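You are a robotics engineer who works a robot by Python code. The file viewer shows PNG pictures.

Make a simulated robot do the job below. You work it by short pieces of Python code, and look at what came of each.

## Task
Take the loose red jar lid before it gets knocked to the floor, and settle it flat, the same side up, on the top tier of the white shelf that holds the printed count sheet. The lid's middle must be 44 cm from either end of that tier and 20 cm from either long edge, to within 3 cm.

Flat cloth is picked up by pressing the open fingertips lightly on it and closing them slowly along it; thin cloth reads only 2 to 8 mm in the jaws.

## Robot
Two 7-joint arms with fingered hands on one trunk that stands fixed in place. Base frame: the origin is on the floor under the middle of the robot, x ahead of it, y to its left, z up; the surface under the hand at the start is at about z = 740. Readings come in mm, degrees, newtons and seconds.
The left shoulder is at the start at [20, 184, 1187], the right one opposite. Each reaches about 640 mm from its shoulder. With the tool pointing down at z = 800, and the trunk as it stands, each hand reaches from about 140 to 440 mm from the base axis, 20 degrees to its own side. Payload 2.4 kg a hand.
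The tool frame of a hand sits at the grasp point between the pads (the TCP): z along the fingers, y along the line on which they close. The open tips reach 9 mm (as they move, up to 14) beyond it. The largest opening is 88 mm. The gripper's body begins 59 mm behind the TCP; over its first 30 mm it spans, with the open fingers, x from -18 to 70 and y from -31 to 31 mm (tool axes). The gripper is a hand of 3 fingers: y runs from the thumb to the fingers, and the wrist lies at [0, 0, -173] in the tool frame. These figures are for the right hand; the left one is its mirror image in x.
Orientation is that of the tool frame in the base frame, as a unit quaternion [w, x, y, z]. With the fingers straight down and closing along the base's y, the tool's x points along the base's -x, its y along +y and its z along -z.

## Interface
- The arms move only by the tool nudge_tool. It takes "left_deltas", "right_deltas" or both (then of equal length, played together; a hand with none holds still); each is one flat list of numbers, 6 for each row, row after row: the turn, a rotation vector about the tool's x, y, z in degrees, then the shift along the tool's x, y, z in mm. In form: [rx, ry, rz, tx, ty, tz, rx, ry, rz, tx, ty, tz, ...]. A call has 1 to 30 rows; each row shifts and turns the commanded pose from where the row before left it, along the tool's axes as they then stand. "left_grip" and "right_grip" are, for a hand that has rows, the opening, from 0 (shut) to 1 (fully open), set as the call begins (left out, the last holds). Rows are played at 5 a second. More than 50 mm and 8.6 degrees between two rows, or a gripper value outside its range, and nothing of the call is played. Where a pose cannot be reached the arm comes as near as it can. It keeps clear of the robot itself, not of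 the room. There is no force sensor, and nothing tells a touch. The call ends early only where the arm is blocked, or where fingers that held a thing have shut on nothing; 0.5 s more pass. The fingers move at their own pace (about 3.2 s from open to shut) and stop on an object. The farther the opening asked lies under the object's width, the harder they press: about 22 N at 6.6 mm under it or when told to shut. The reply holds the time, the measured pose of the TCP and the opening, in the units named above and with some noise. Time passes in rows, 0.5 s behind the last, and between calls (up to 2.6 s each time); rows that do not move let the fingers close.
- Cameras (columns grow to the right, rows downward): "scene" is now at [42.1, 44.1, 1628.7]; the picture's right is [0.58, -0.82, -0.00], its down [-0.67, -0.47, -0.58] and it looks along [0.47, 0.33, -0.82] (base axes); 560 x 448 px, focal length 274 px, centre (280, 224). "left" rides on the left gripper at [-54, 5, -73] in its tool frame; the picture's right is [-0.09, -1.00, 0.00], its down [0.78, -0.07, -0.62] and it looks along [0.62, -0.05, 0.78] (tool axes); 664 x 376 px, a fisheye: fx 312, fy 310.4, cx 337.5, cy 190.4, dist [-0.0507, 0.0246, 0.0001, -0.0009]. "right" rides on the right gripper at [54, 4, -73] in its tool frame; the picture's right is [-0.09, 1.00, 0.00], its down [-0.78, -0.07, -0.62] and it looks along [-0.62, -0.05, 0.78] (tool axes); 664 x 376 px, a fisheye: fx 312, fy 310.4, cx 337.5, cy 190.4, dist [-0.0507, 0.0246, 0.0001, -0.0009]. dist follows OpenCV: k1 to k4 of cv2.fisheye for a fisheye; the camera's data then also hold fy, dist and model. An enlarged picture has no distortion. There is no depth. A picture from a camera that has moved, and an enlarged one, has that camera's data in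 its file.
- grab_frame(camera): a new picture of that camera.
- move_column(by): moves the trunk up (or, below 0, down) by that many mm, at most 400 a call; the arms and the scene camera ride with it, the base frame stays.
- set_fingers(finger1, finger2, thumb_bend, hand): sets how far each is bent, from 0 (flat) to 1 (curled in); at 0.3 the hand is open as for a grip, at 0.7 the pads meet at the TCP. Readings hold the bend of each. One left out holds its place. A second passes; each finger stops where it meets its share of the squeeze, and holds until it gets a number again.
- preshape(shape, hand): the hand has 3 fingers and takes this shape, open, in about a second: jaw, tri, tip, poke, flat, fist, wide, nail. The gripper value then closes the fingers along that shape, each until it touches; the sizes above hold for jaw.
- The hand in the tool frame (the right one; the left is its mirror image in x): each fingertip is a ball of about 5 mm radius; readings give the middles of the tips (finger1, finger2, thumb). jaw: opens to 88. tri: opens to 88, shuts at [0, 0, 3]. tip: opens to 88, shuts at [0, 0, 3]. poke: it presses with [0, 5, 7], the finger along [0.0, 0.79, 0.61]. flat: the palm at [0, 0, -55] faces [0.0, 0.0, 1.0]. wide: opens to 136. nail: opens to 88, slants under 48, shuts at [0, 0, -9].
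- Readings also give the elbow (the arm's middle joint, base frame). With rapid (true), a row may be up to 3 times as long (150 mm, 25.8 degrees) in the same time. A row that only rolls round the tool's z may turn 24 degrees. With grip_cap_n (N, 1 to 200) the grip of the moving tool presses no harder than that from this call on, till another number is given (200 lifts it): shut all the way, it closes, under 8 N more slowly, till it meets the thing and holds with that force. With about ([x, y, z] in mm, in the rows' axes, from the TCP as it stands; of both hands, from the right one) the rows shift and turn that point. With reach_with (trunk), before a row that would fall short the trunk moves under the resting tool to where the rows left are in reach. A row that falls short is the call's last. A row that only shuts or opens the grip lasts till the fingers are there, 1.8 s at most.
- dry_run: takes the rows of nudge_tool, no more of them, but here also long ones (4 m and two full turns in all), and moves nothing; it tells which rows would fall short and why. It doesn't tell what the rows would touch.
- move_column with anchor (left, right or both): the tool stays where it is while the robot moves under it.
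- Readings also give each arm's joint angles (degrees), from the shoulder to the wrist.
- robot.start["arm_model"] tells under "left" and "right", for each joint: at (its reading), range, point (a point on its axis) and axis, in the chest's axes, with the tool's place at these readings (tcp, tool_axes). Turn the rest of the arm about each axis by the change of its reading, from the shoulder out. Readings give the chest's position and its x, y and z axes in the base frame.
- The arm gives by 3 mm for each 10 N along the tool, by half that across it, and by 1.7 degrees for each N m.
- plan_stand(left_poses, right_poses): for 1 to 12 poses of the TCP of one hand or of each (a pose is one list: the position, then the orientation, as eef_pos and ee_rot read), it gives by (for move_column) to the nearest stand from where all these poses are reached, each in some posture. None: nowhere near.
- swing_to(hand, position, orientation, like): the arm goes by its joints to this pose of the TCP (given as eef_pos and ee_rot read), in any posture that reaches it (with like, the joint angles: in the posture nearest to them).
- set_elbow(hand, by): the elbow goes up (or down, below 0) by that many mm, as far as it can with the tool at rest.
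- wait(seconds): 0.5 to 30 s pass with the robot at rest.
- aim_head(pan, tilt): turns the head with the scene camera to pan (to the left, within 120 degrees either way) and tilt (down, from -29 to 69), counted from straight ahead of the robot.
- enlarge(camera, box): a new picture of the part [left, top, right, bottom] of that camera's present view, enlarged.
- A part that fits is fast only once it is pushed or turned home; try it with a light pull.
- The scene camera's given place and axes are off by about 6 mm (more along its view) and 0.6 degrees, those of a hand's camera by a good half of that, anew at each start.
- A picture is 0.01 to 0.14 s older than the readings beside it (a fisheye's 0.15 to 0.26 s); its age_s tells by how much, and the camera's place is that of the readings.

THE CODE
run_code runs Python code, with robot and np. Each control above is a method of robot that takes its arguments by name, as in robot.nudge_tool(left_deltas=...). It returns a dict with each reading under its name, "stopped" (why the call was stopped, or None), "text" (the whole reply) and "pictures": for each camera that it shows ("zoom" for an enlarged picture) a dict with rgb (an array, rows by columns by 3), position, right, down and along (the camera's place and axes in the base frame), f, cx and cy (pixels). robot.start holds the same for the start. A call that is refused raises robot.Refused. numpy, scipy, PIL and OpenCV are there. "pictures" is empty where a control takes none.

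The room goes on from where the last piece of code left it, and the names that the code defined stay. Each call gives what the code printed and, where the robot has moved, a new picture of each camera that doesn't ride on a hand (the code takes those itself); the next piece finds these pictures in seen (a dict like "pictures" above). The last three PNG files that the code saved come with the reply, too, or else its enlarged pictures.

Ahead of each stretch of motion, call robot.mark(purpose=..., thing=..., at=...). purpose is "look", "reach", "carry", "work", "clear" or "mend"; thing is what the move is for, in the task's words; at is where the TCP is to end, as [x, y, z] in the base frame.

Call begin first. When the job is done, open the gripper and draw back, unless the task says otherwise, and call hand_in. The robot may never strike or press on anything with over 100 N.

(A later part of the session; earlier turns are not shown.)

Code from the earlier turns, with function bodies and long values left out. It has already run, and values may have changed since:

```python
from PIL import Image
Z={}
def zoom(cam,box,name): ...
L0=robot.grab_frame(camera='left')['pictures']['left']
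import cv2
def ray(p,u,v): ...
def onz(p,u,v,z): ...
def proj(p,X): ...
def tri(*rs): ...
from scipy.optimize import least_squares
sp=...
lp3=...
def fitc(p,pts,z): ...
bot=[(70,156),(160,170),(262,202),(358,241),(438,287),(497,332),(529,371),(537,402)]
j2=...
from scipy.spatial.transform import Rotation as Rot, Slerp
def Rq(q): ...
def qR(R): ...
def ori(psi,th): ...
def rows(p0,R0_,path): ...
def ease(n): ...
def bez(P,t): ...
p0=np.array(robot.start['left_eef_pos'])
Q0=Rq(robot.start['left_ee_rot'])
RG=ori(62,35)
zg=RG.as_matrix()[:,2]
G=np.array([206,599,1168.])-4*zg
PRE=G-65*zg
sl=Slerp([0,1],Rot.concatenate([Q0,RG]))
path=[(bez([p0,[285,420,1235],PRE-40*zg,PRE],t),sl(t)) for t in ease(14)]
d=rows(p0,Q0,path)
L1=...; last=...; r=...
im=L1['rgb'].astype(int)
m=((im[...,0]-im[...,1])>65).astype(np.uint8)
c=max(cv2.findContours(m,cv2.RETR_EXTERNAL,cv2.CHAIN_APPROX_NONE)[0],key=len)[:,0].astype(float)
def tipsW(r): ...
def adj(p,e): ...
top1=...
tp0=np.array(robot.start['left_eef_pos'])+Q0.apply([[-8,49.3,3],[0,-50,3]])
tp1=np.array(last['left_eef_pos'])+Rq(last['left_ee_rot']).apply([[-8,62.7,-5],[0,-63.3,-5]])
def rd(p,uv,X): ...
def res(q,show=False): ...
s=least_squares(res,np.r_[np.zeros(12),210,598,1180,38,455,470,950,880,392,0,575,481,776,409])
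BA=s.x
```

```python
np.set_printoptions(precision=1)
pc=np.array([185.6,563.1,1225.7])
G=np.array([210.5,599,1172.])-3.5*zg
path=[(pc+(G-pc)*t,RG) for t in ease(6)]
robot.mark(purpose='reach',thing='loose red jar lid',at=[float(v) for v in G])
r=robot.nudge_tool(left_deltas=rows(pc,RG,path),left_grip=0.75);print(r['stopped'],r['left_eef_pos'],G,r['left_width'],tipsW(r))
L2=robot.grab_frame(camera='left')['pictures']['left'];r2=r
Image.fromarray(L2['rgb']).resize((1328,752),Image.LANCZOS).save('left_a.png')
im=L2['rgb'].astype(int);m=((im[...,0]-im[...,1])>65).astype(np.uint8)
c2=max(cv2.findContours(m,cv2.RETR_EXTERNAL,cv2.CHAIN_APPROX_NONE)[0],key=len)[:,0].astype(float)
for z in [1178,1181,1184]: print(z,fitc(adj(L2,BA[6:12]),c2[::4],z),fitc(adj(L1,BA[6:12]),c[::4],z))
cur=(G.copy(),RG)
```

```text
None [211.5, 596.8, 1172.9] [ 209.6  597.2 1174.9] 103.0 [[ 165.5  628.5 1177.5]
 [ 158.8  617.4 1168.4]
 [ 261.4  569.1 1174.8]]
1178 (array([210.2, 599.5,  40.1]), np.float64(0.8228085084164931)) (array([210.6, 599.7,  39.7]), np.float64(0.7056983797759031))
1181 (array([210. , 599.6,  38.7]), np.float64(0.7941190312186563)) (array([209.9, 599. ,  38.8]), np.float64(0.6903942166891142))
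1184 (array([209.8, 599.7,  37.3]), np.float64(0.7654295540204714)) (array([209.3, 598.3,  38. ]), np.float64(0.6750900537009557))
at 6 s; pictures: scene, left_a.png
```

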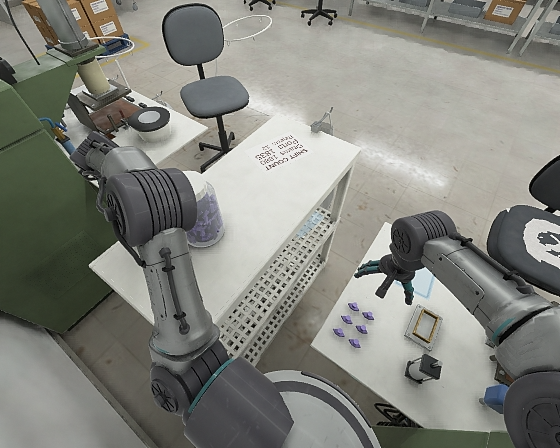

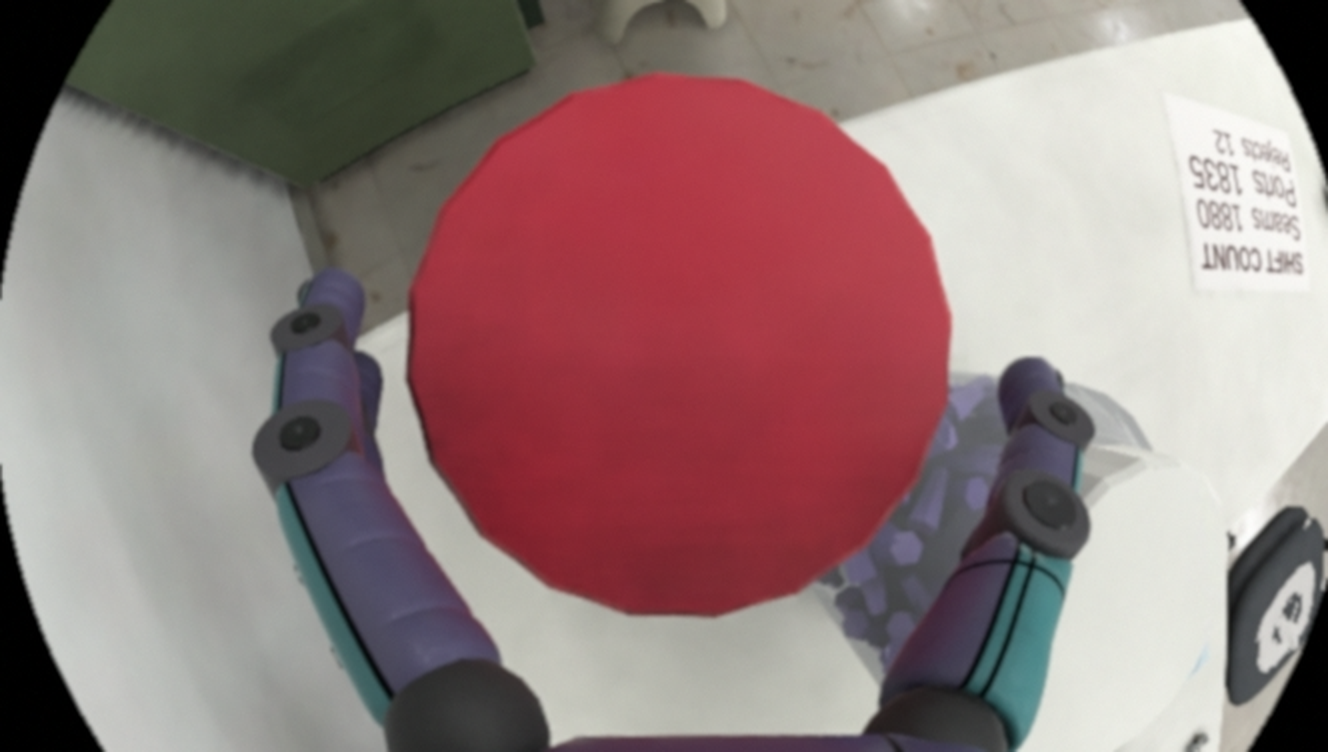

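```python
r=robot.nudge_tool(left_deltas=[0]*6,left_grip=0.0,grip_cap_n=10);print(r['text']);print(tipsW(r))
L3=robot.grab_frame(camera='left')['pictures']['left'];r3=r
Image.fromarray(L3['rgb']).resize((1328,752),Image.LANCZOS).save('left_a.png')
```

```text
time: 7.5
left_eef_pos: [211.4, 596.5, 1173.3]
left_ee_rot: [0.256, -0.491, 0.818, 0.151]
left_width: 74.6
left_shape: wide
left_bend: [0.38, 0.37, 0.35]
left_fingertips: [[-8.4, 41.0, 3.9], [8.2, 41.3, 4.1], [-0.1, -43.6, 3.2]]
left_joint angles: [151.1, 21.8, -74.9, 83.4, 43.9, -38.9, 56.3]
left_elbow: [130.1, 298.8, 1367.4]
right_eef_pos: [325.6, 7.9, 1142.4]
right_ee_rot: [0.002, 0.0, 1.0, 0.001]
right_width: 88.0
right_shape: jaw
right_bend: [0.3, 0.3, 0.3]
right_fingertips: [[8.1, 49.4, 4.5], [-7.3, 48.1, 3.6], [0.0, -49.2, 2.9]]
right_joint angles: [142.4, -3.4, 47.1, 81.2, -26.1, -71.1, -39.3]
right_elbow: [176.6, -151.1, 1363.8]
left joints allow a turn about the tool's z of: [260.0, -130.0]
trunk travel left (down, up): [-400.0, 430.0]
chest position: [0.5, 0.1, 1187.3]
chest axes: [[1.0, 0.0, -0.0002], [0.0, 1.0, -0.0001], [0.0002, 0.0001, 1.0]]
head pan, tilt: [35.4, 54.8]
[[ 179.5  623.9 1174.7]
 [ 172.9  612.1 1165.1]
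 [ 250.8  577.6 1170.9]]
at 8 s; pictures: scene, left_a.png
```

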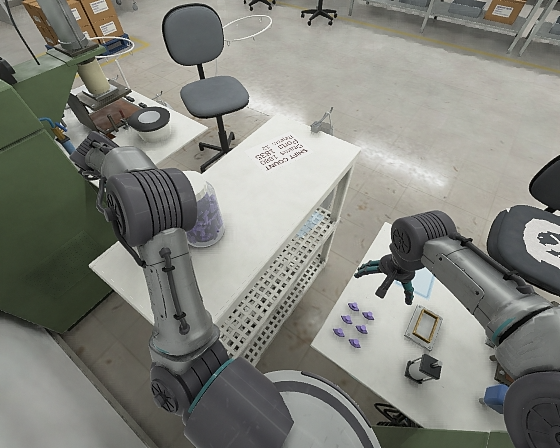

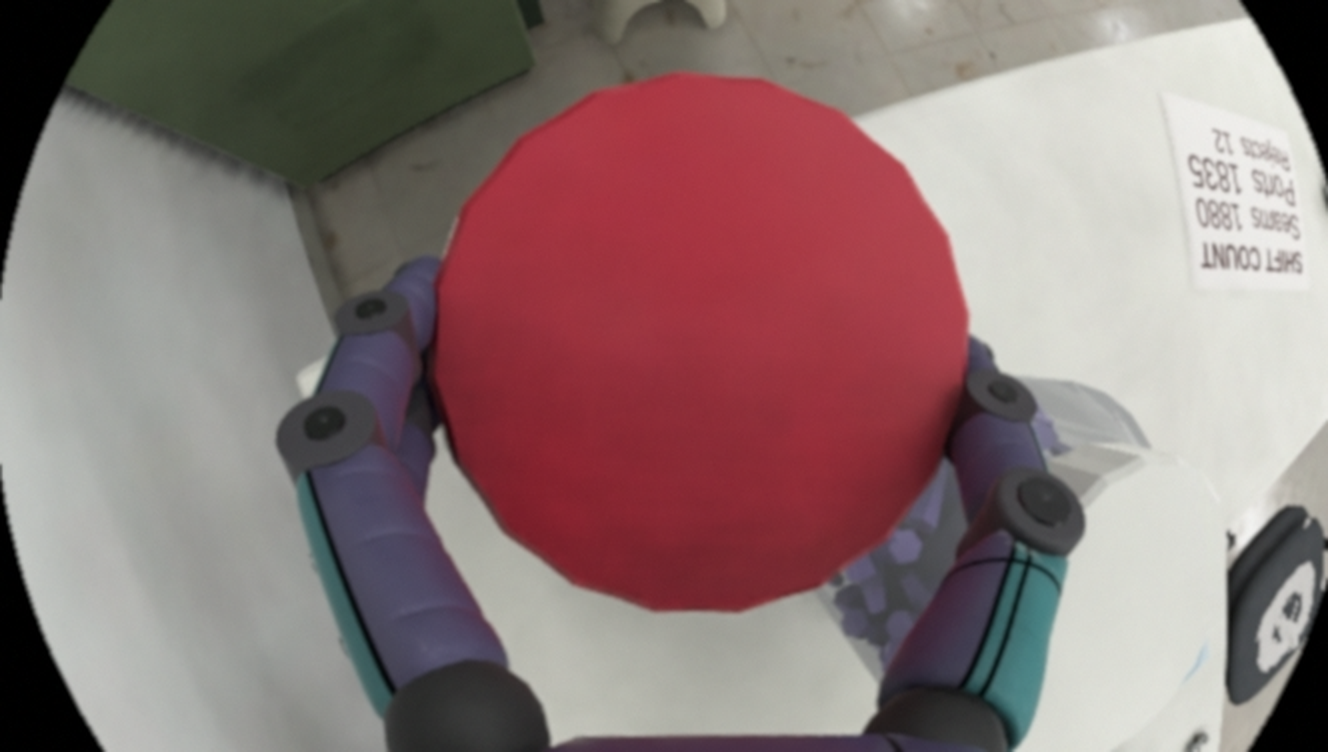

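```python
pc=np.array([211.4,596.6,1173.2])
lidc=np.array([212.5,598.7]);off=pc[:2]-lidc
TC=np.array([457.,472.]);A=np.r_[TC+off,1010.]
ctrl=[pc,pc+[0,0,85],[300,570,1245],[470,470,1275],[A[0],A[1],1190],A]
ts=np.linspace(0,1,400);P=np.array([bez(ctrl,t) for t in ts]);sarc=np.r_[0,np.cumsum(np.linalg.norm(np.diff(P,axis=0),axis=1))]
path=[(np.array([np.interp(t*sarc[-1],sarc,P[:,k]) for k in range(3)]),RG) for t in ease(22)]
ok=True
for p,_ in path:
    dj=np.hypot(p[0]-287,p[1]-493)
    if dj<135 and p[2]<1200 and np.linalg.norm(p[:2]-pc[:2])>8: ok=False
    print(p,round(dj))
d=rows(pc,RG,path);r=robot.dry_run(left_deltas=d);print(r['text'],ok)
if ok and r['text'].startswith('every row'):
    robot.mark(purpose='carry',thing='red jar lid to the middle of the top tier of the white shelf',at=[float(A[0]),float(A[1]),968.])
    r=robot.nudge_tool(left_deltas=d);print(r['text']);r4=r
    L4=robot.grab_frame(camera='left')['pictures']['left']
    Image.fromarray(L4['rgb']).resize((1328,752),Image.LANCZOS).save('left_a.png')
    zoom('scene',[195,140,305,228],'s_hold')
```

```text
[ 211.4  596.6 1176.1] 128
[ 212.1  596.4 1184.5] 128
[ 215.2  595.3 1197.4] 125
[ 224.   592.1 1212.4] 117
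[ 239.8  585.7 1225.5] 104
[ 261.   576.6 1234.7] 88
[ 285.6  565.4 1240.4] 72
[ 312.3  552.5 1243. ] 65
[ 340.4  538.3 1242.3] 70
[ 368.9  523.3 1237.5] 87
[ 396.4  508.1 1227.2] 110
[ 420.6  494.1 1209.6] 134
[ 438.1  483.3 1184.5] 151
[ 448.3  476.5 1155.6] 162
[ 453.2  472.9 1126.4] 167
[ 455.2  471.1 1098.9] 170
[ 455.9  470.3 1074.1] 170
[ 456.   470.  1052.5] 171
[ 456.   469.9 1034.7] 171
[ 455.9  469.9 1021.3] 170
[ 455.9  469.9 1012.9] 170
[ 455.9  469.9 1010. ] 170
every row is in reach
left fingertips at the last pose, as now bent (base frame): [[423.0, 498.0, 1012.0], [416.0, 486.0, 1003.0], [494.0, 451.0, 1008.0]] True
time: 12.4
left_eef_pos: [453.9, 470.2, 1010.4]
left_ee_rot: [0.256, -0.491, 0.818, 0.151]
left_width: 73.5
left_shape: wide
left_bend: [0.38, 0.38, 0.36]
left_fingertips: [[-8.4, 41.0, 3.9], [8.2, 41.3, 4.1], [-0.1, -43.6, 3.2]]
left_joint angles: [98.5, 6.2, -59.9, 51.6, 53.4, -38.1, 106.5]
left_elbow: [252.8, 232.4, 1208.0]
right_eef_pos: [325.8, 7.9, 1142.3]
right_ee_rot: [0.002, 0.0, 1.0, 0.001]
right_width: 88.0
right_shape: jaw
right_bend: [0.3, 0.3, 0.3]
right_fingertips: [[8.1, 49.4, 4.5], [-7.3, 48.1, 3.6], [0.0, -49.2, 2.9]]
right_joint angles: [142.3, -3.4, 47.0, 81.3, -26.1, -70.9, -39.3]
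right_elbow: [176.6, -151.1, 1363.8]
left joints allow a turn about the tool's z of: [330.0, -70.0]
trunk travel left (down, up): [-400.0, 430.0]
chest position: [0.7, 0.1, 1187.9]
chest axes: [[1.0, 0.0, -0.0003], [0.0, 1.0, -0.0001], [0.0003, 0.0001, 1.0]]
head pan, tilt: [35.4, 54.8]
s_hold (448, 560, 3) {'position': array([  42.2,   44.1, 1629.1]), 'right': array([ 0.6, -0.8, -0. ]), 'down': array([-0.7, -0.5, -0.6]), 'along': array([ 0.5,  0.3, -0.8]), 'f': 1393.5, 'cx': 432.7, 'cy': 427.6, 'age_s': 0.019}
at 12 s; pictures: scene, left_a.png, s_hold.png
```

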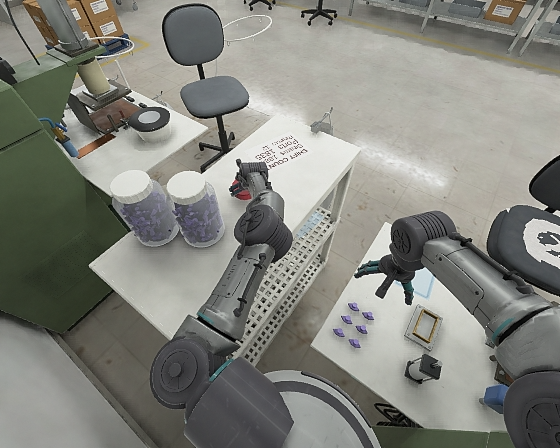

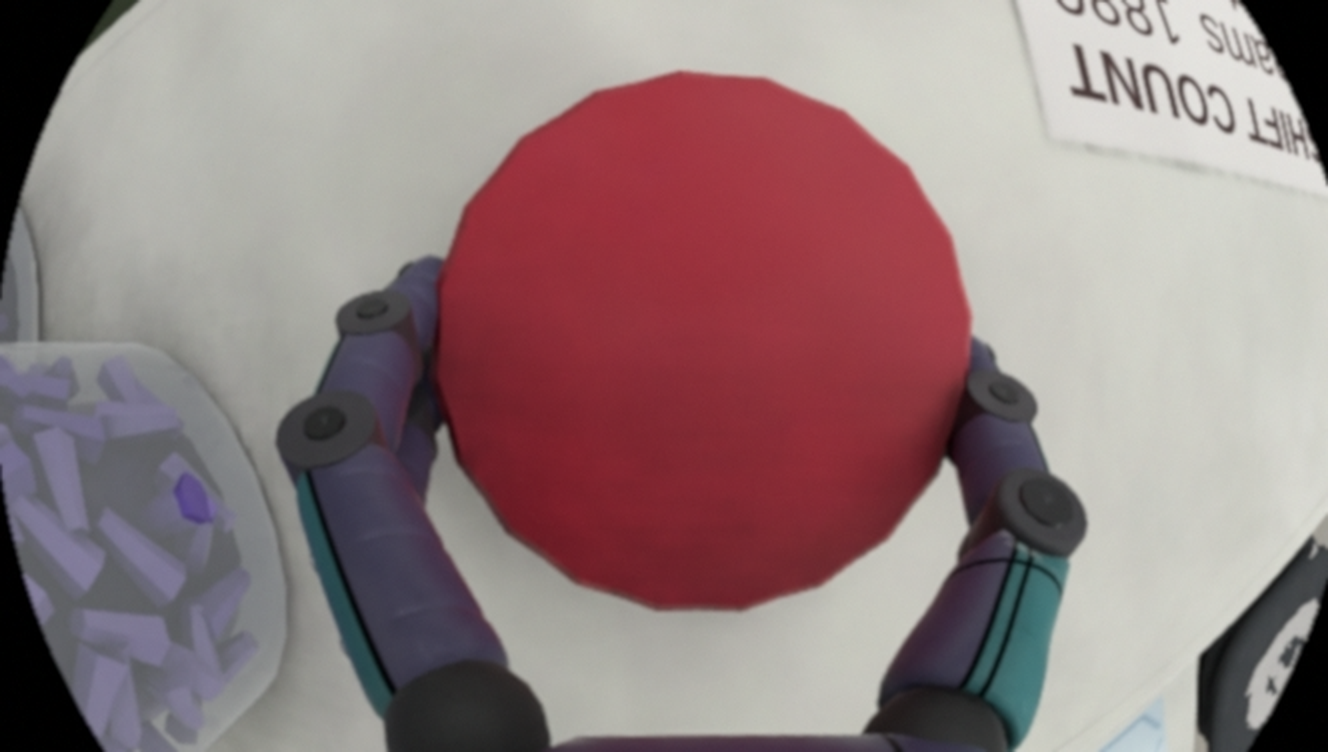

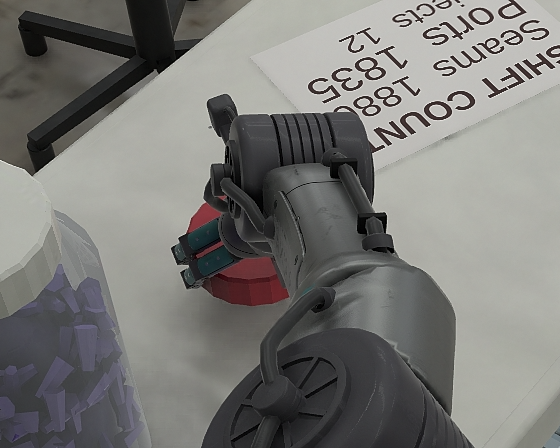

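```python
eh=BA[6:12];es=BA[:6]
print(tri(ray(adj(L4,eh),526,70),ray(adj(L2,eh),598,144.5),ray(adj(L1,eh),576,121.5)))
print(tri(ray(adj(L4,eh),526,70),ray(adj(Z['s_far'],es),105,319)))
def res2(q):
    out=res(q);X=[q[22],q[23],q[18]]
    out+=list(rd(adj(L4,q[6:12]),(526,70),X)/1.5)+list(rd(adj(L2,q[6:12]),(598,144.5),X)/2.5)+list(rd(adj(L2,q[6:12]),(654.5,144.5),[q[24],q[25],q[18]])/3.5)
    Y=q[26:29]
    for p,e,uv in [(L4,q[6:12],(96,249)),(L1,q[6:12],(387,206)),(L0,q[6:12],(244,51)),(Z['s_jar2'],q[:6],(304,342))][::3]:
        out+=list(rd(adj(p,e),uv,Y)/2)
    return out
s=least_squares(res2,np.r_[BA,300,450,960]);print(s.x[:12],s.x[12:16],s.x[16:22],s.x[26:]);print(np.sqrt(np.diag(np.linalg.inv(s.jac.T@s.jac)))[12:22]);BA2=s.x
p=zoom('scene',[95,150,235,262],'s_jars');Image.fromarray(p['rgb']).resize((1120,896),Image.LANCZOS).save('s_jars.png')
p=zoom('left',[490,10,590,100],'l4_sheet')
```

```text
(array([572.9, 485. , 964.2]), [np.float64(0.22218361215624546), np.float64(0.27947657522019803), np.float64(0.5013191266627288)])
(array([578.2, 485.4, 959.6]), [np.float64(0.5170995935368228), np.float64(0.517099593536894)])
[-7.2 -3.4 26.7  0.9 -0.5 -0.2 -4.6  0.8 -1.  -0.3  0.1 -0.3] [ 209.1  598.1 1184.9   37.3] [450.3 476.2 974.4 838.  373.4   0. ] [308.7 484.5 954. ]
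[0.9 1.  1.1 0.4 3.2 1.9 3.5 8.2 3.4 0. ]
s_jars (448, 560, 3) {'position': array([  42.2,   44.1, 1629.1]), 'right': array([ 0.6, -0.8, -0. ]), 'down': array([-0.7, -0.5, -0.6]), 'along': array([ 0.5,  0.3, -0.8]), 'f': 1094.9, 'cx': 740.0, 'cy': 296.0, 'age_s': 0.019}
l4_sheet (664, 664, 3) {'position': array([ 451.6,  477.1, 1099.7]), 'right': array([ 0.9, -0.4,  0.1]), 'down': array([-0.4, -0.9,  0.1]), 'along': array([ 0. , -0.1, -1. ]), 'f': 856.6, 'cx': -479.3, 'cy': 885.0, 'age_s': 0.151}
at 12 s; pictures: s_jars.png, l4_sheet.png
```

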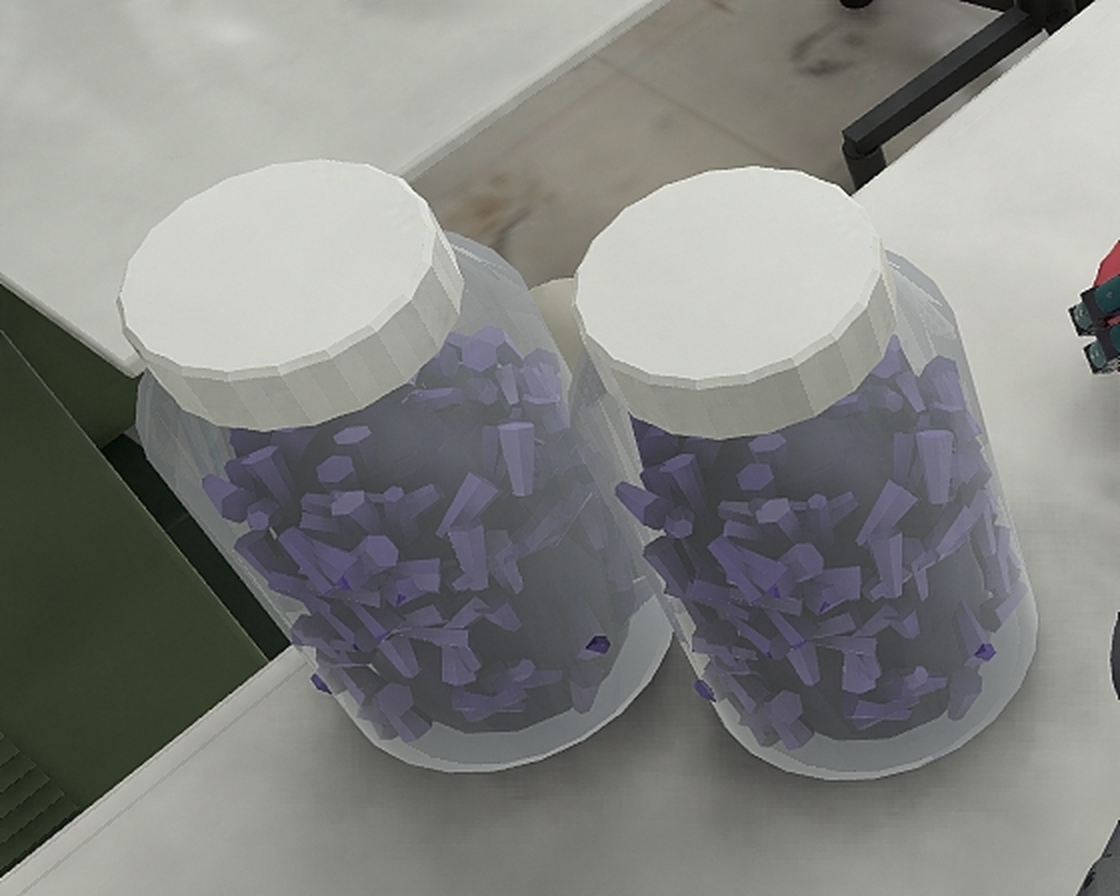

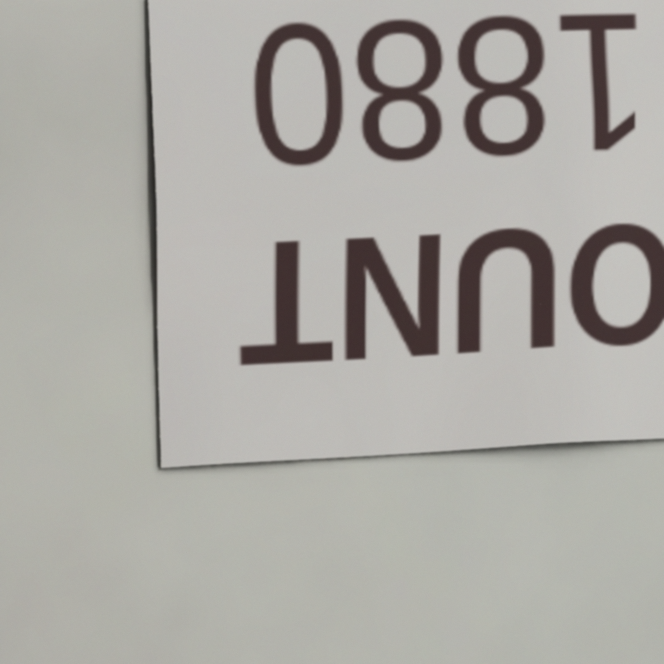

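```python
zoom('left',[560,260,650,370],'l4_e1')
zoom('left',[30,0,90,50],'l4_e2')
p=zoom('scene',[222,172,262,204],'s_hold2');Image.fromarray(p['rgb']).resize((1120,896),Image.LANCZOS).save('s_hold2.png')
```

```text
l4_e1 (664, 664, 3) {'position': array([ 451.6,  477.1, 1099.7]), 'right': array([ 0.9, -0.4,  0.1]), 'down': array([-0.4, -0.9,  0.1]), 'along': array([ 0. , -0.1, -1. ]), 'f': 357.5, 'cx': -102.9, 'cy': -102.9, 'age_s': 0.151}
l4_e2 (664, 664, 3) {'position': array([ 451.6,  477.1, 1099.7]), 'right': array([ 0.9, -0.4,  0.1]), 'down': array([-0.4, -0.9,  0.1]), 'along': array([ 0. , -0.1, -1. ]), 'f': 451.7, 'cx': 968.6, 'cy': 968.6, 'age_s': 0.151}
s_hold2 (448, 560, 3) {'position': array([  42.2,   44.1, 1629.1]), 'right': array([ 0.6, -0.8, -0. ]), 'down': array([-0.7, -0.5, -0.6]), 'along': array([ 0.5,  0.3, -0.8]), 'f': 3832.3, 'cx': 812.0, 'cy': 728.0, 'age_s': 0.019}
at 12 s; pictures: l4_e1.png, l4_e2.png, s_hold2.png
```

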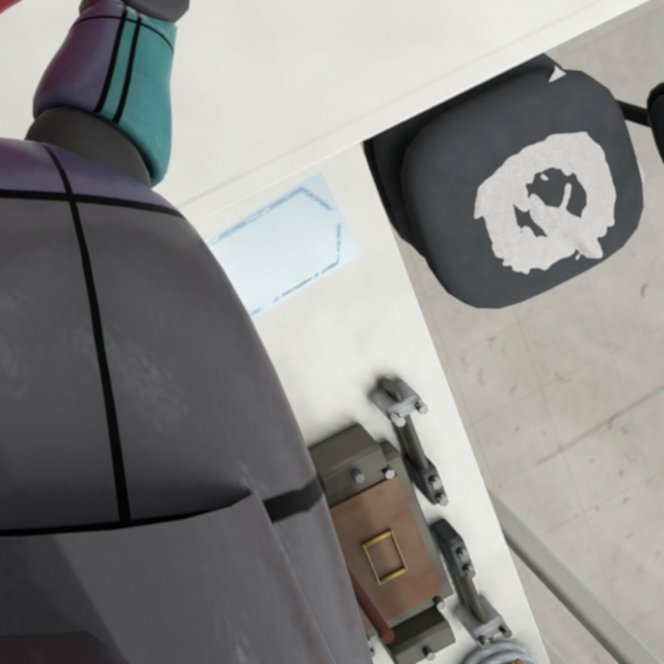

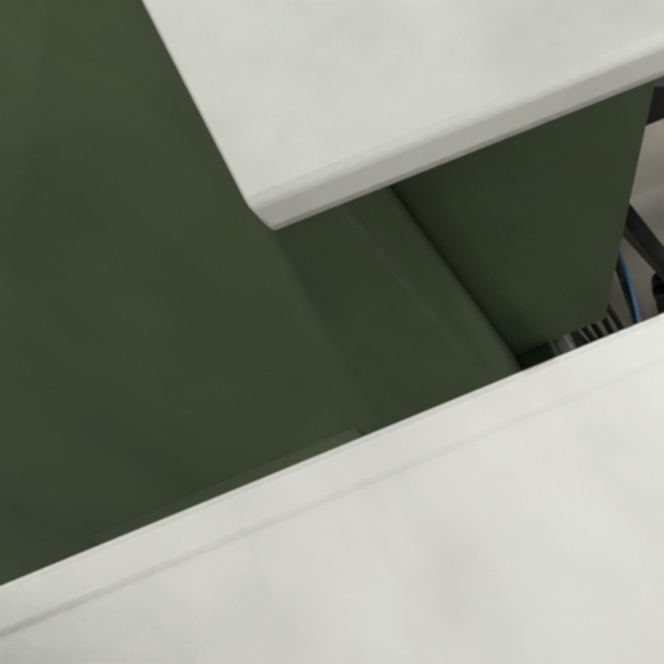

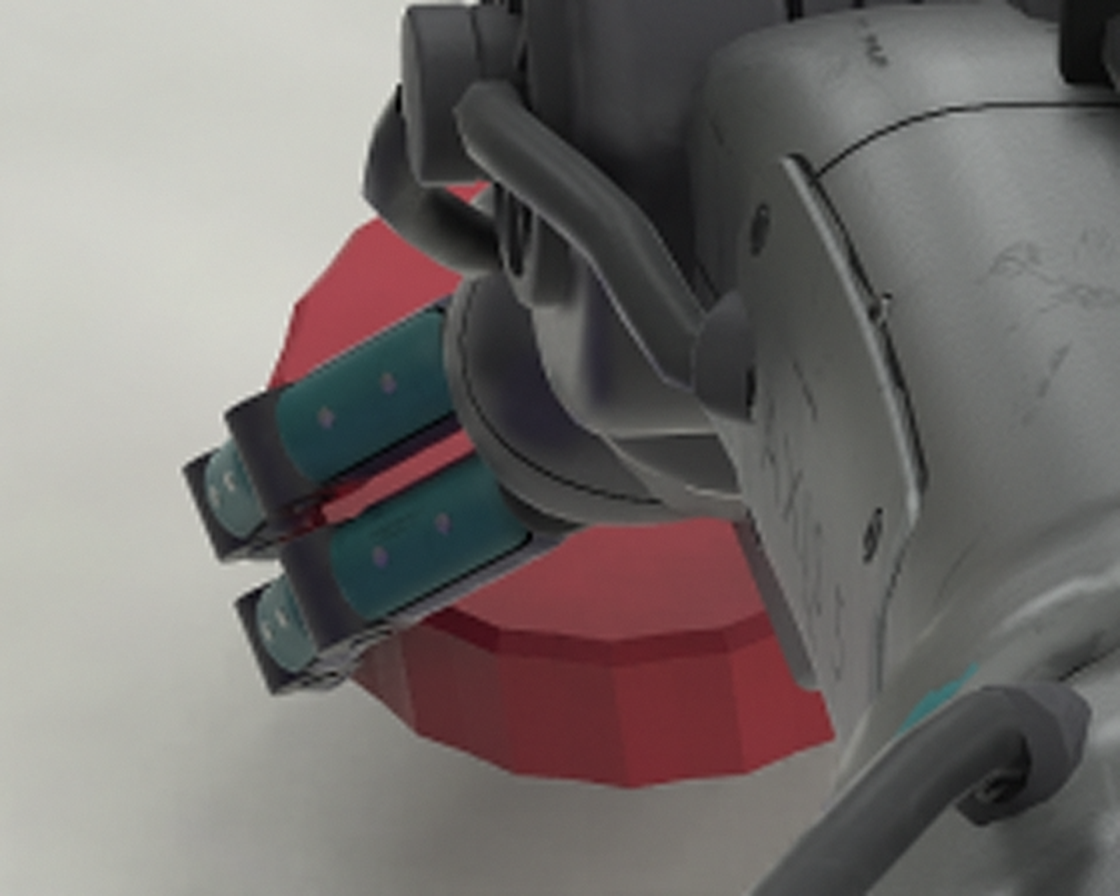

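```python
def res3(q):
    out=res(q);X=[q[22],q[23],q[18]+0.5];eh=q[6:12]
    out+=list(rd(adj(Z['l4_sheet'],eh),(161,467),X)/1.5)+list(rd(adj(L2,eh),(598,144.5),X)/2.5)+list(rd(adj(L2,eh),(654.5,144.5),[q[24],q[25],q[18]])/3.5)
    a=q[21];ey=np.array([-np.sin(a),np.cos(a),0])
    for p,uv,sg in [(Z['l4_e1'],(363,142),-1),(Z['l4_e1'],(545,54),-1),(Z['l4_e2'],(0,586),1),(Z['l4_e2'],(663,312),1),(Z['l_near'],(451,0),-1),(Z['l_jar'],(30,0),1),(Z['l_jar'],(248,392),1),(Z['l1_lid'],(663,128),1)]:
        out.append(((onz(adj(p,eh),*uv,q[18]-1)-q[16:19])@ey-sg*q[20]/2)/2.5)
    return out
s=least_squares(res3,BA);print(s.x[:12],s.x[12:16],s.x[16:22],s.fun[-17:]);print(np.sqrt(np.diag(np.linalg.inv(s.jac.T@s.jac)))[12:22]);BA3=s.x
eh=BA3[6:12];es=BA3[:6]
for z in [950,955,960,965]:
    print(z,[onz(adj(Z[n],eh),*uv,z)[1].round(1) for n,uv in [('l4_e1',(363,142)),('l_near',(451,0)),('l4_e2',(663,312)),('l_jar',(248,392)),('l1_lid',(663,128))]])
p=adj(Z['s_hold2'],es);zt=1010.4+9
Xt=onz(p,624/2,666/2,zt-2);o,dv=ray(p,634/2,788/2);t=np.linalg.norm(Xt[:2]-o[:2])/np.linalg.norm(dv[:2]);print(Xt,o+dv*t)
cap=[(122,298),(130,262),(160,225),(205,193),(262,170),(320,161),(370,165),(405,182),(428,212),(432,255),(412,295),(375,328),(328,353),(272,368),(215,371),(165,359),(133,333)]
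for z in [1155,1160,1165]: print(z,fitc(adj(Z['s_jars'],es),np.array(cap)/2,z),fitc(adj(Z['l_lid3'],eh),bot,z))
```

```text
[-0.4 -3.6  8.8  0.5 -0.2 -0.1 -4.   0.8 -1.   0.1 -0.   0.1] [ 210.6  599.  1183.1   37.8] [458.8 474.8 962.1 868.1 383.9   0. ] [ 0.3  0.4  0.3 -0.3 -0.2 -0.2  0.2  0.9 -0.2  0.1 -0.  -0.1 -0.2 -0.1
  0.1  0.7  0.3]
[0.8 1.  1.  0.4 2.8 1.5 1.8 5.7 2.7 0. ]
950 [np.float64(267.5), np.float64(279.8), np.float64(681.2), np.float64(679.5), np.float64(670.5)]
955 [np.float64(274.5), np.float64(281.0), np.float64(674.4), np.float64(674.5), np.float64(669.1)]
960 [np.float64(281.4), np.float64(282.1), np.float64(667.7), np.float64(669.5), np.float64(667.7)]
965 [np.float64(288.4), np.float64(283.3), np.float64(660.9), np.float64(664.5), np.float64(666.3)]
[ 424.2  449.  1017.4] [423.5 449.7 998. ]
1155 (array([213.1, 604.8,  43.7]), np.float64(0.9930203054096154)) (array([203.2, 613.1,  41.9]), np.float64(0.36081803618695574))
1160 (array([211.4, 598.9,  43.2]), np.float64(0.982432581679646)) (array([209.4, 602.2,  40.1]), np.float64(0.3455685364029506))
1165 (array([209.6, 593. ,  42.8]), np.float64(0.9718448577973504)) (array([215.6, 591.2,  38.4]), np.float64(0.330319036160013))
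at 12 s; pictures: none, as the robot has not moved
```

```python
pc=np.array(r4['left_eef_pos']);T=np.array([457.7,472.7,972.8])
path=[(pc+(T-pc)*t,RG) for t in [.12,.38,.65,.84,.95,1]]
robot.mark(purpose='carry',thing='red jar lid to the middle of the top tier of the white shelf',at=[float(v) for v in T])
r=robot.nudge_tool(left_deltas=rows(pc,RG,path));r5=r;print(r['stopped'],r['left_eef_pos'],r['left_ee_rot'],r['left_width'],tipsW(r))
L5=robot.grab_frame(camera='left')['pictures']['left']
Image.fromarray(L5['rgb']).resize((1328,752),Image.LANCZOS).save('left_a.png')
def red(p):
    im=p['rgb'].astype(int);m=((im[...,0]-im[...,1])>50).astype(np.uint8)
    return max(cv2.findContours(m,cv2.RETR_EXTERNAL,cv2.CHAIN_APPROX_NONE)[0],key=len)[:,0].astype(np.float32)
for p in [L3,L4,L5]: print(cv2.fitEllipse(red(p)))
p=zoom('scene',[222,176,262,208],'s_hold3');Image.fromarray(p['rgb']).resize((1120,896),Image.LANCZOS).save('s_hold3.png')
```

```text
None [457.6, 473.8, 972.7] [0.258, -0.49, 0.819, 0.152] 73.5 [[426.8 500.6 973.9]
 [419.2 489.5 964.5]
 [496.9 454.8 970.3]]
((349.2899169921875, 170.05715942382812), (264.9320068359375, 268.51702880859375), 171.7021942138672)
((350.457275390625, 169.2973175048828), (264.5954895019531, 266.5735168457031), 6.7992844581604)
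((350.3597412109375, 169.62965393066406), (264.3778076171875, 266.6186218261719), 1.3167451620101929)
s_hold3 (448, 560, 3) {'position': array([  42. ,   43.9, 1629.2]), 'right': array([ 0.6, -0.8, -0. ]), 'down': array([-0.7, -0.5, -0.6]), 'along': array([ 0.5,  0.3, -0.8]), 'f': 3832.3, 'cx': 812.0, 'cy': 672.0, 'age_s': 0.047}
at 14 s; pictures: scene, left_a.png, s_hold3.png
```

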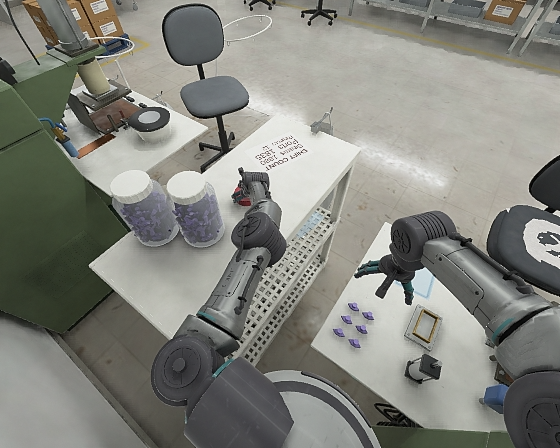

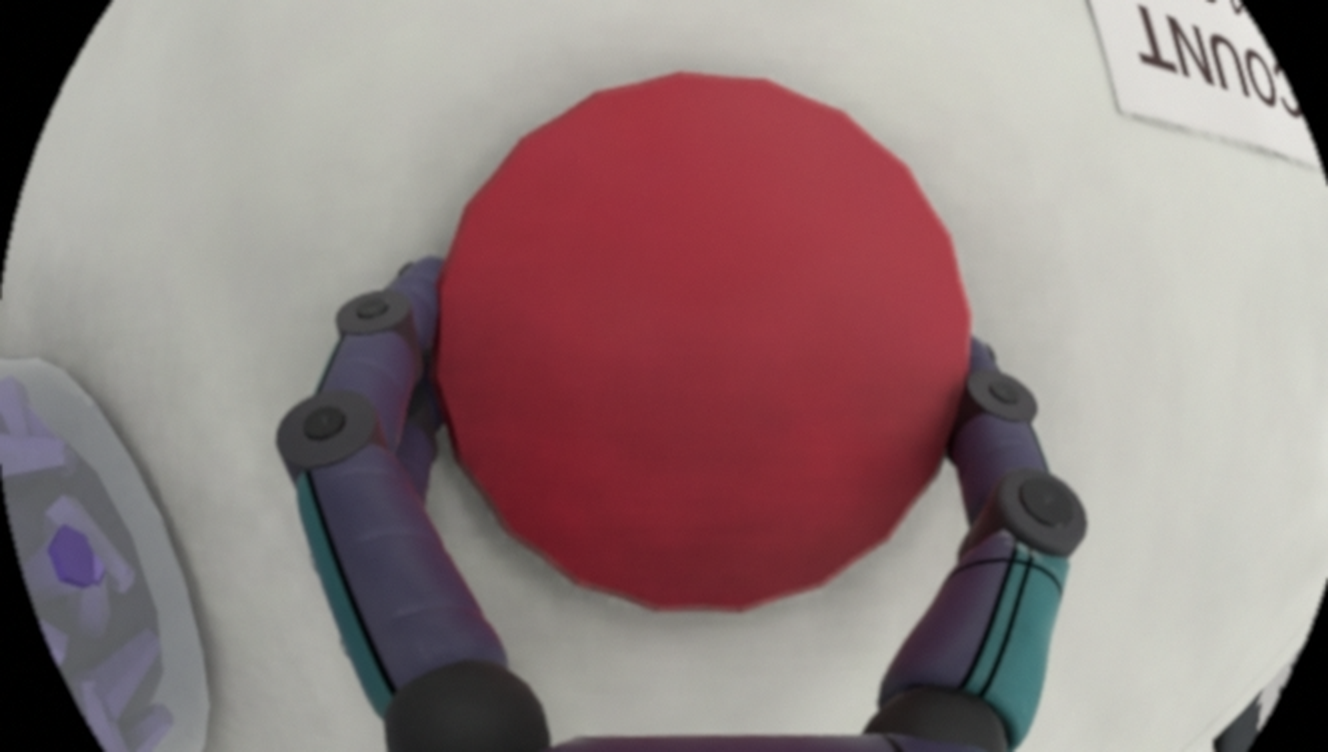

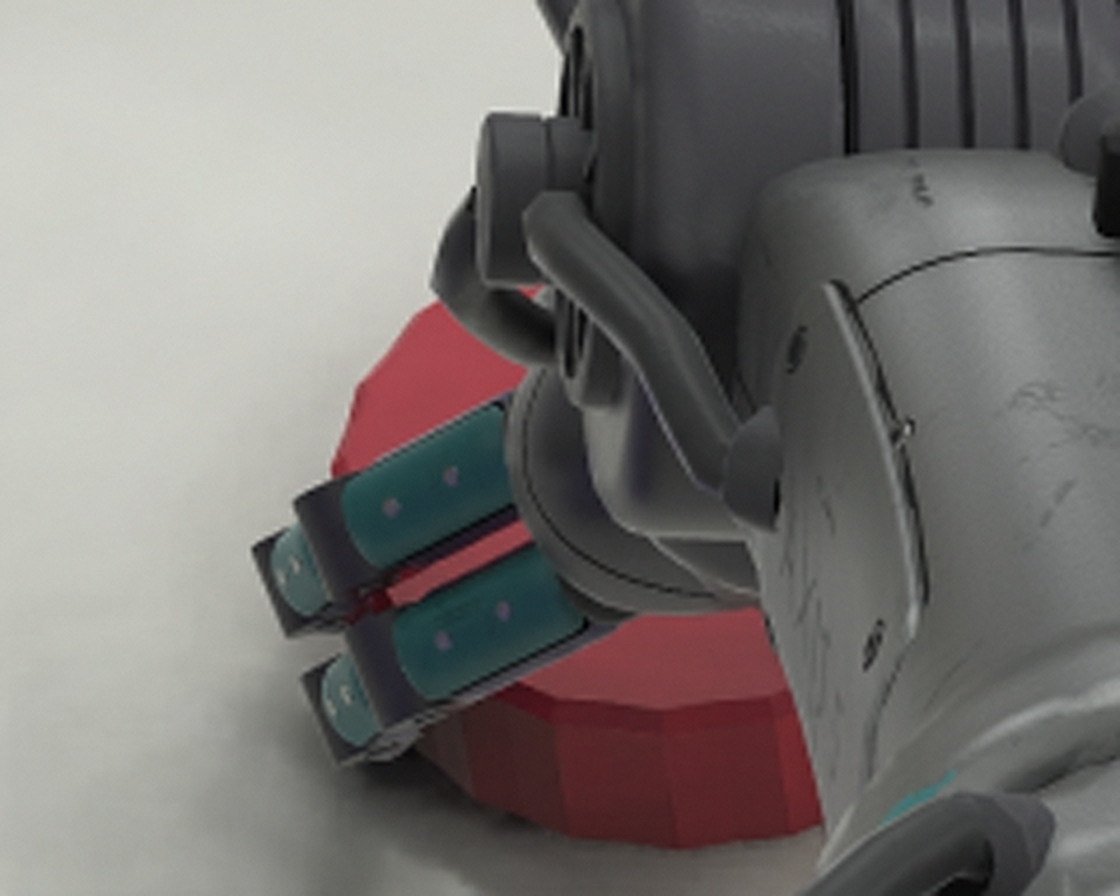

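```python
print(tri(ray(adj(L5,eh),560.3,56),ray(adj(Z['l4_sheet'],eh),161,467)))
print(tri(ray(adj(L5,eh),560.3,56),ray(adj(L4,eh),526,70),ray(adj(L2,eh),598,144.5),ray(adj(L1,eh),576,121.5)))
for z in [978,980,982]: print(z,fitc(adj(L5,eh),red(L5)[::4],z))
```

```text
(array([575.3, 484.9, 960.7]), [np.float64(1.115869149077119), np.float64(1.115869149077215)])
(array([574.5, 484.4, 962.5]), [np.float64(1.0986019582814095), np.float64(0.8167550709342762), np.float64(0.7064098397757284), np.float64(0.15818652504845493)])
978 (array([460.8, 474. ,  40.3]), np.float64(2.1851560534773498))
980 (array([460.6, 474.1,  39.4]), np.float64(2.1350112253819944))
982 (array([460.4, 474.2,  38.5]), np.float64(2.0848663972183417))
at 14 s; pictures: none, as the robot has not moved
```

```python
E=np.array([440,385,1090.])
robot.mark(purpose='clear',thing='red jar lid',at=[float(v) for v in E])
r=robot.nudge_tool(left_deltas=[0]*6,left_grip=0.78);print(r['stopped'],r['left_width'])
if r['left_width']>95:
    path=[(bez([T,T-60*zg+[0,0,15],E],t),RG) for t in ease(8)]
    r=robot.nudge_tool(left_deltas=rows(T,RG,path));print(r['stopped'],r['left_eef_pos'],r['left_width'])
L6=robot.grab_frame(camera='left')['pictures']['left']
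Image.fromarray(L6['rgb']).resize((1328,752),Image.LANCZOS).save('left_a.png')
p=zoom('scene',[215,170,285,226],'s_end')
zoom('scene',[80,100,370,332],'s_all')
```

```text
None 104.7
None [439.8, 385.0, 1090.5] 105.1
s_end (448, 560, 3) {'position': array([  42.3,   44.1, 1629.6]), 'right': array([ 0.6, -0.8, -0. ]), 'down': array([-0.7, -0.5, -0.6]), 'along': array([ 0.5,  0.3, -0.8]), 'f': 2189.9, 'cx': 520.0, 'cy': 432.0, 'age_s': 0.034}
s_all (448, 560, 3) {'position': array([  42.3,   44.1, 1629.6]), 'right': array([ 0.6, -0.8, -0. ]), 'down': array([-0.7, -0.5, -0.6]), 'along': array([ 0.5,  0.3, -0.8]), 'f': 528.6, 'cx': 386.2, 'cy': 239.4, 'age_s': 0.034}
at 18 s; pictures: scene, left_a.png, s_end.png, s_all.png
```

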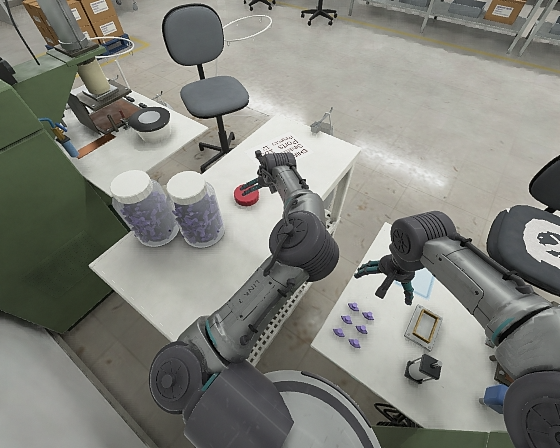

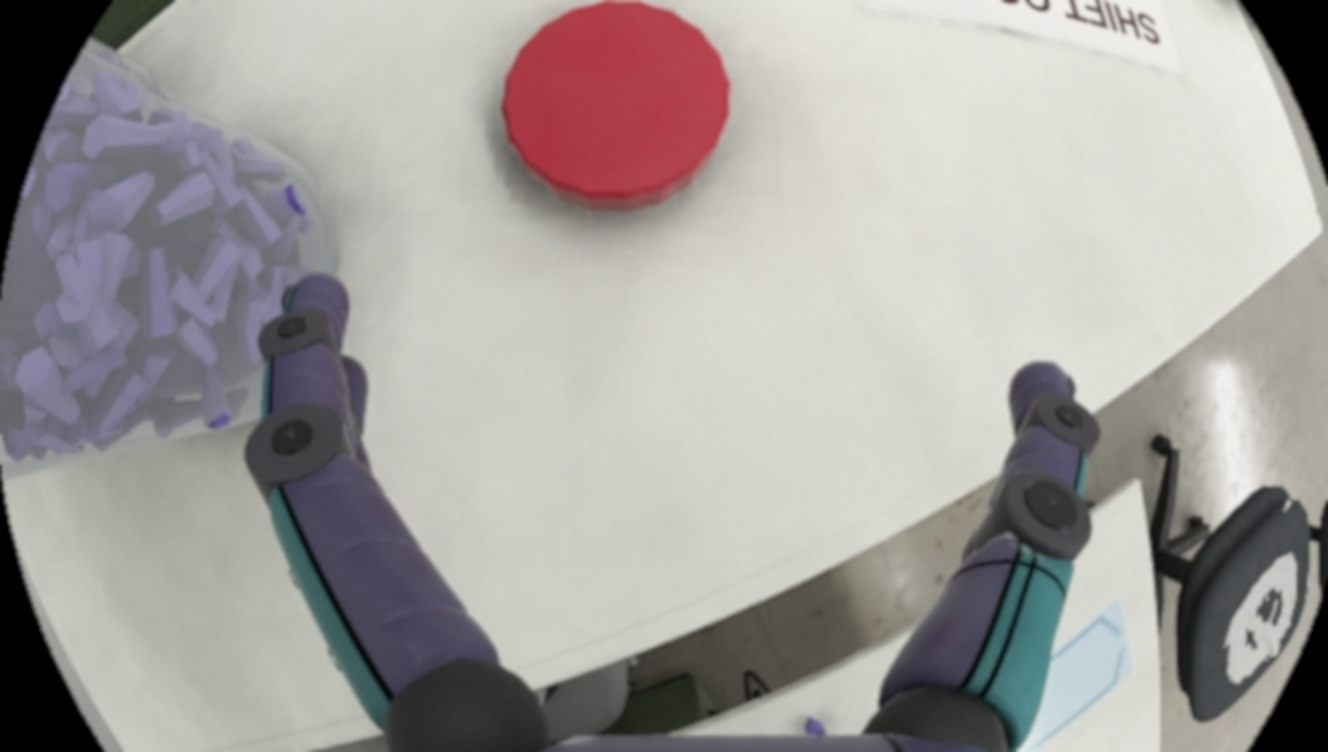

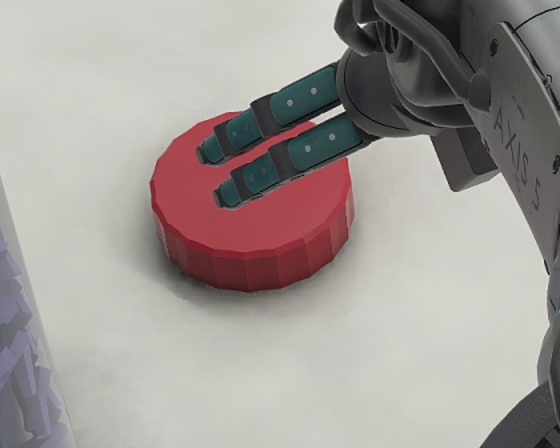

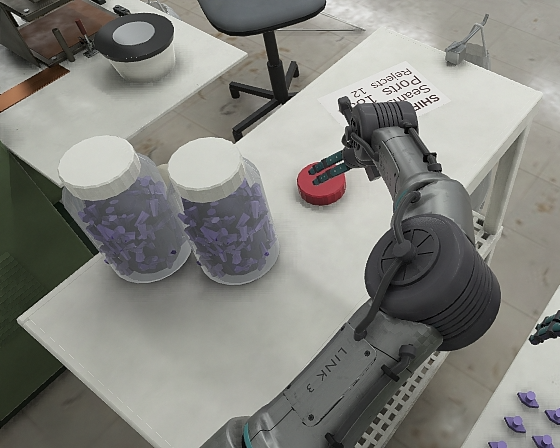

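```python
q,e=fitc(adj(Z['s_end'],es),[(151,183),(160,156),(180,134),(207,118),(153,207),(166,228),(188,243),(216,251),(247,251),(278,246),(306,232),(331,211),(346,186),(349,162)],982)
q2,_=fitc(adj(L6,eh),np.array([(503,105),(522,50),(575,8),(660,7),(705,38),(729,95),(712,148),(660,189),(590,194),(528,163)])/2,981)
for c_ in [q,q2]:
    dx,dy=c_[:2]-BA3[16:18];print(c_,'ends',BA3[19]/2+dx,BA3[19]/2-dx,'edges',BA3[20]/2+dy,BA3[20]/2-dy)
```

```text
[460.9 477.5  38.4] ends 436.13936924525683 431.93089200286045 edges 194.7581802995535 189.17268632617606
[459.8 472.   38.8] ends 434.9873614429364 433.0828998051809 edges 189.25775123767374 194.6731153880558
at 18 s; pictures: none, as the robot has not moved
```

Request:
hand_in()

```text
Handed in.
```

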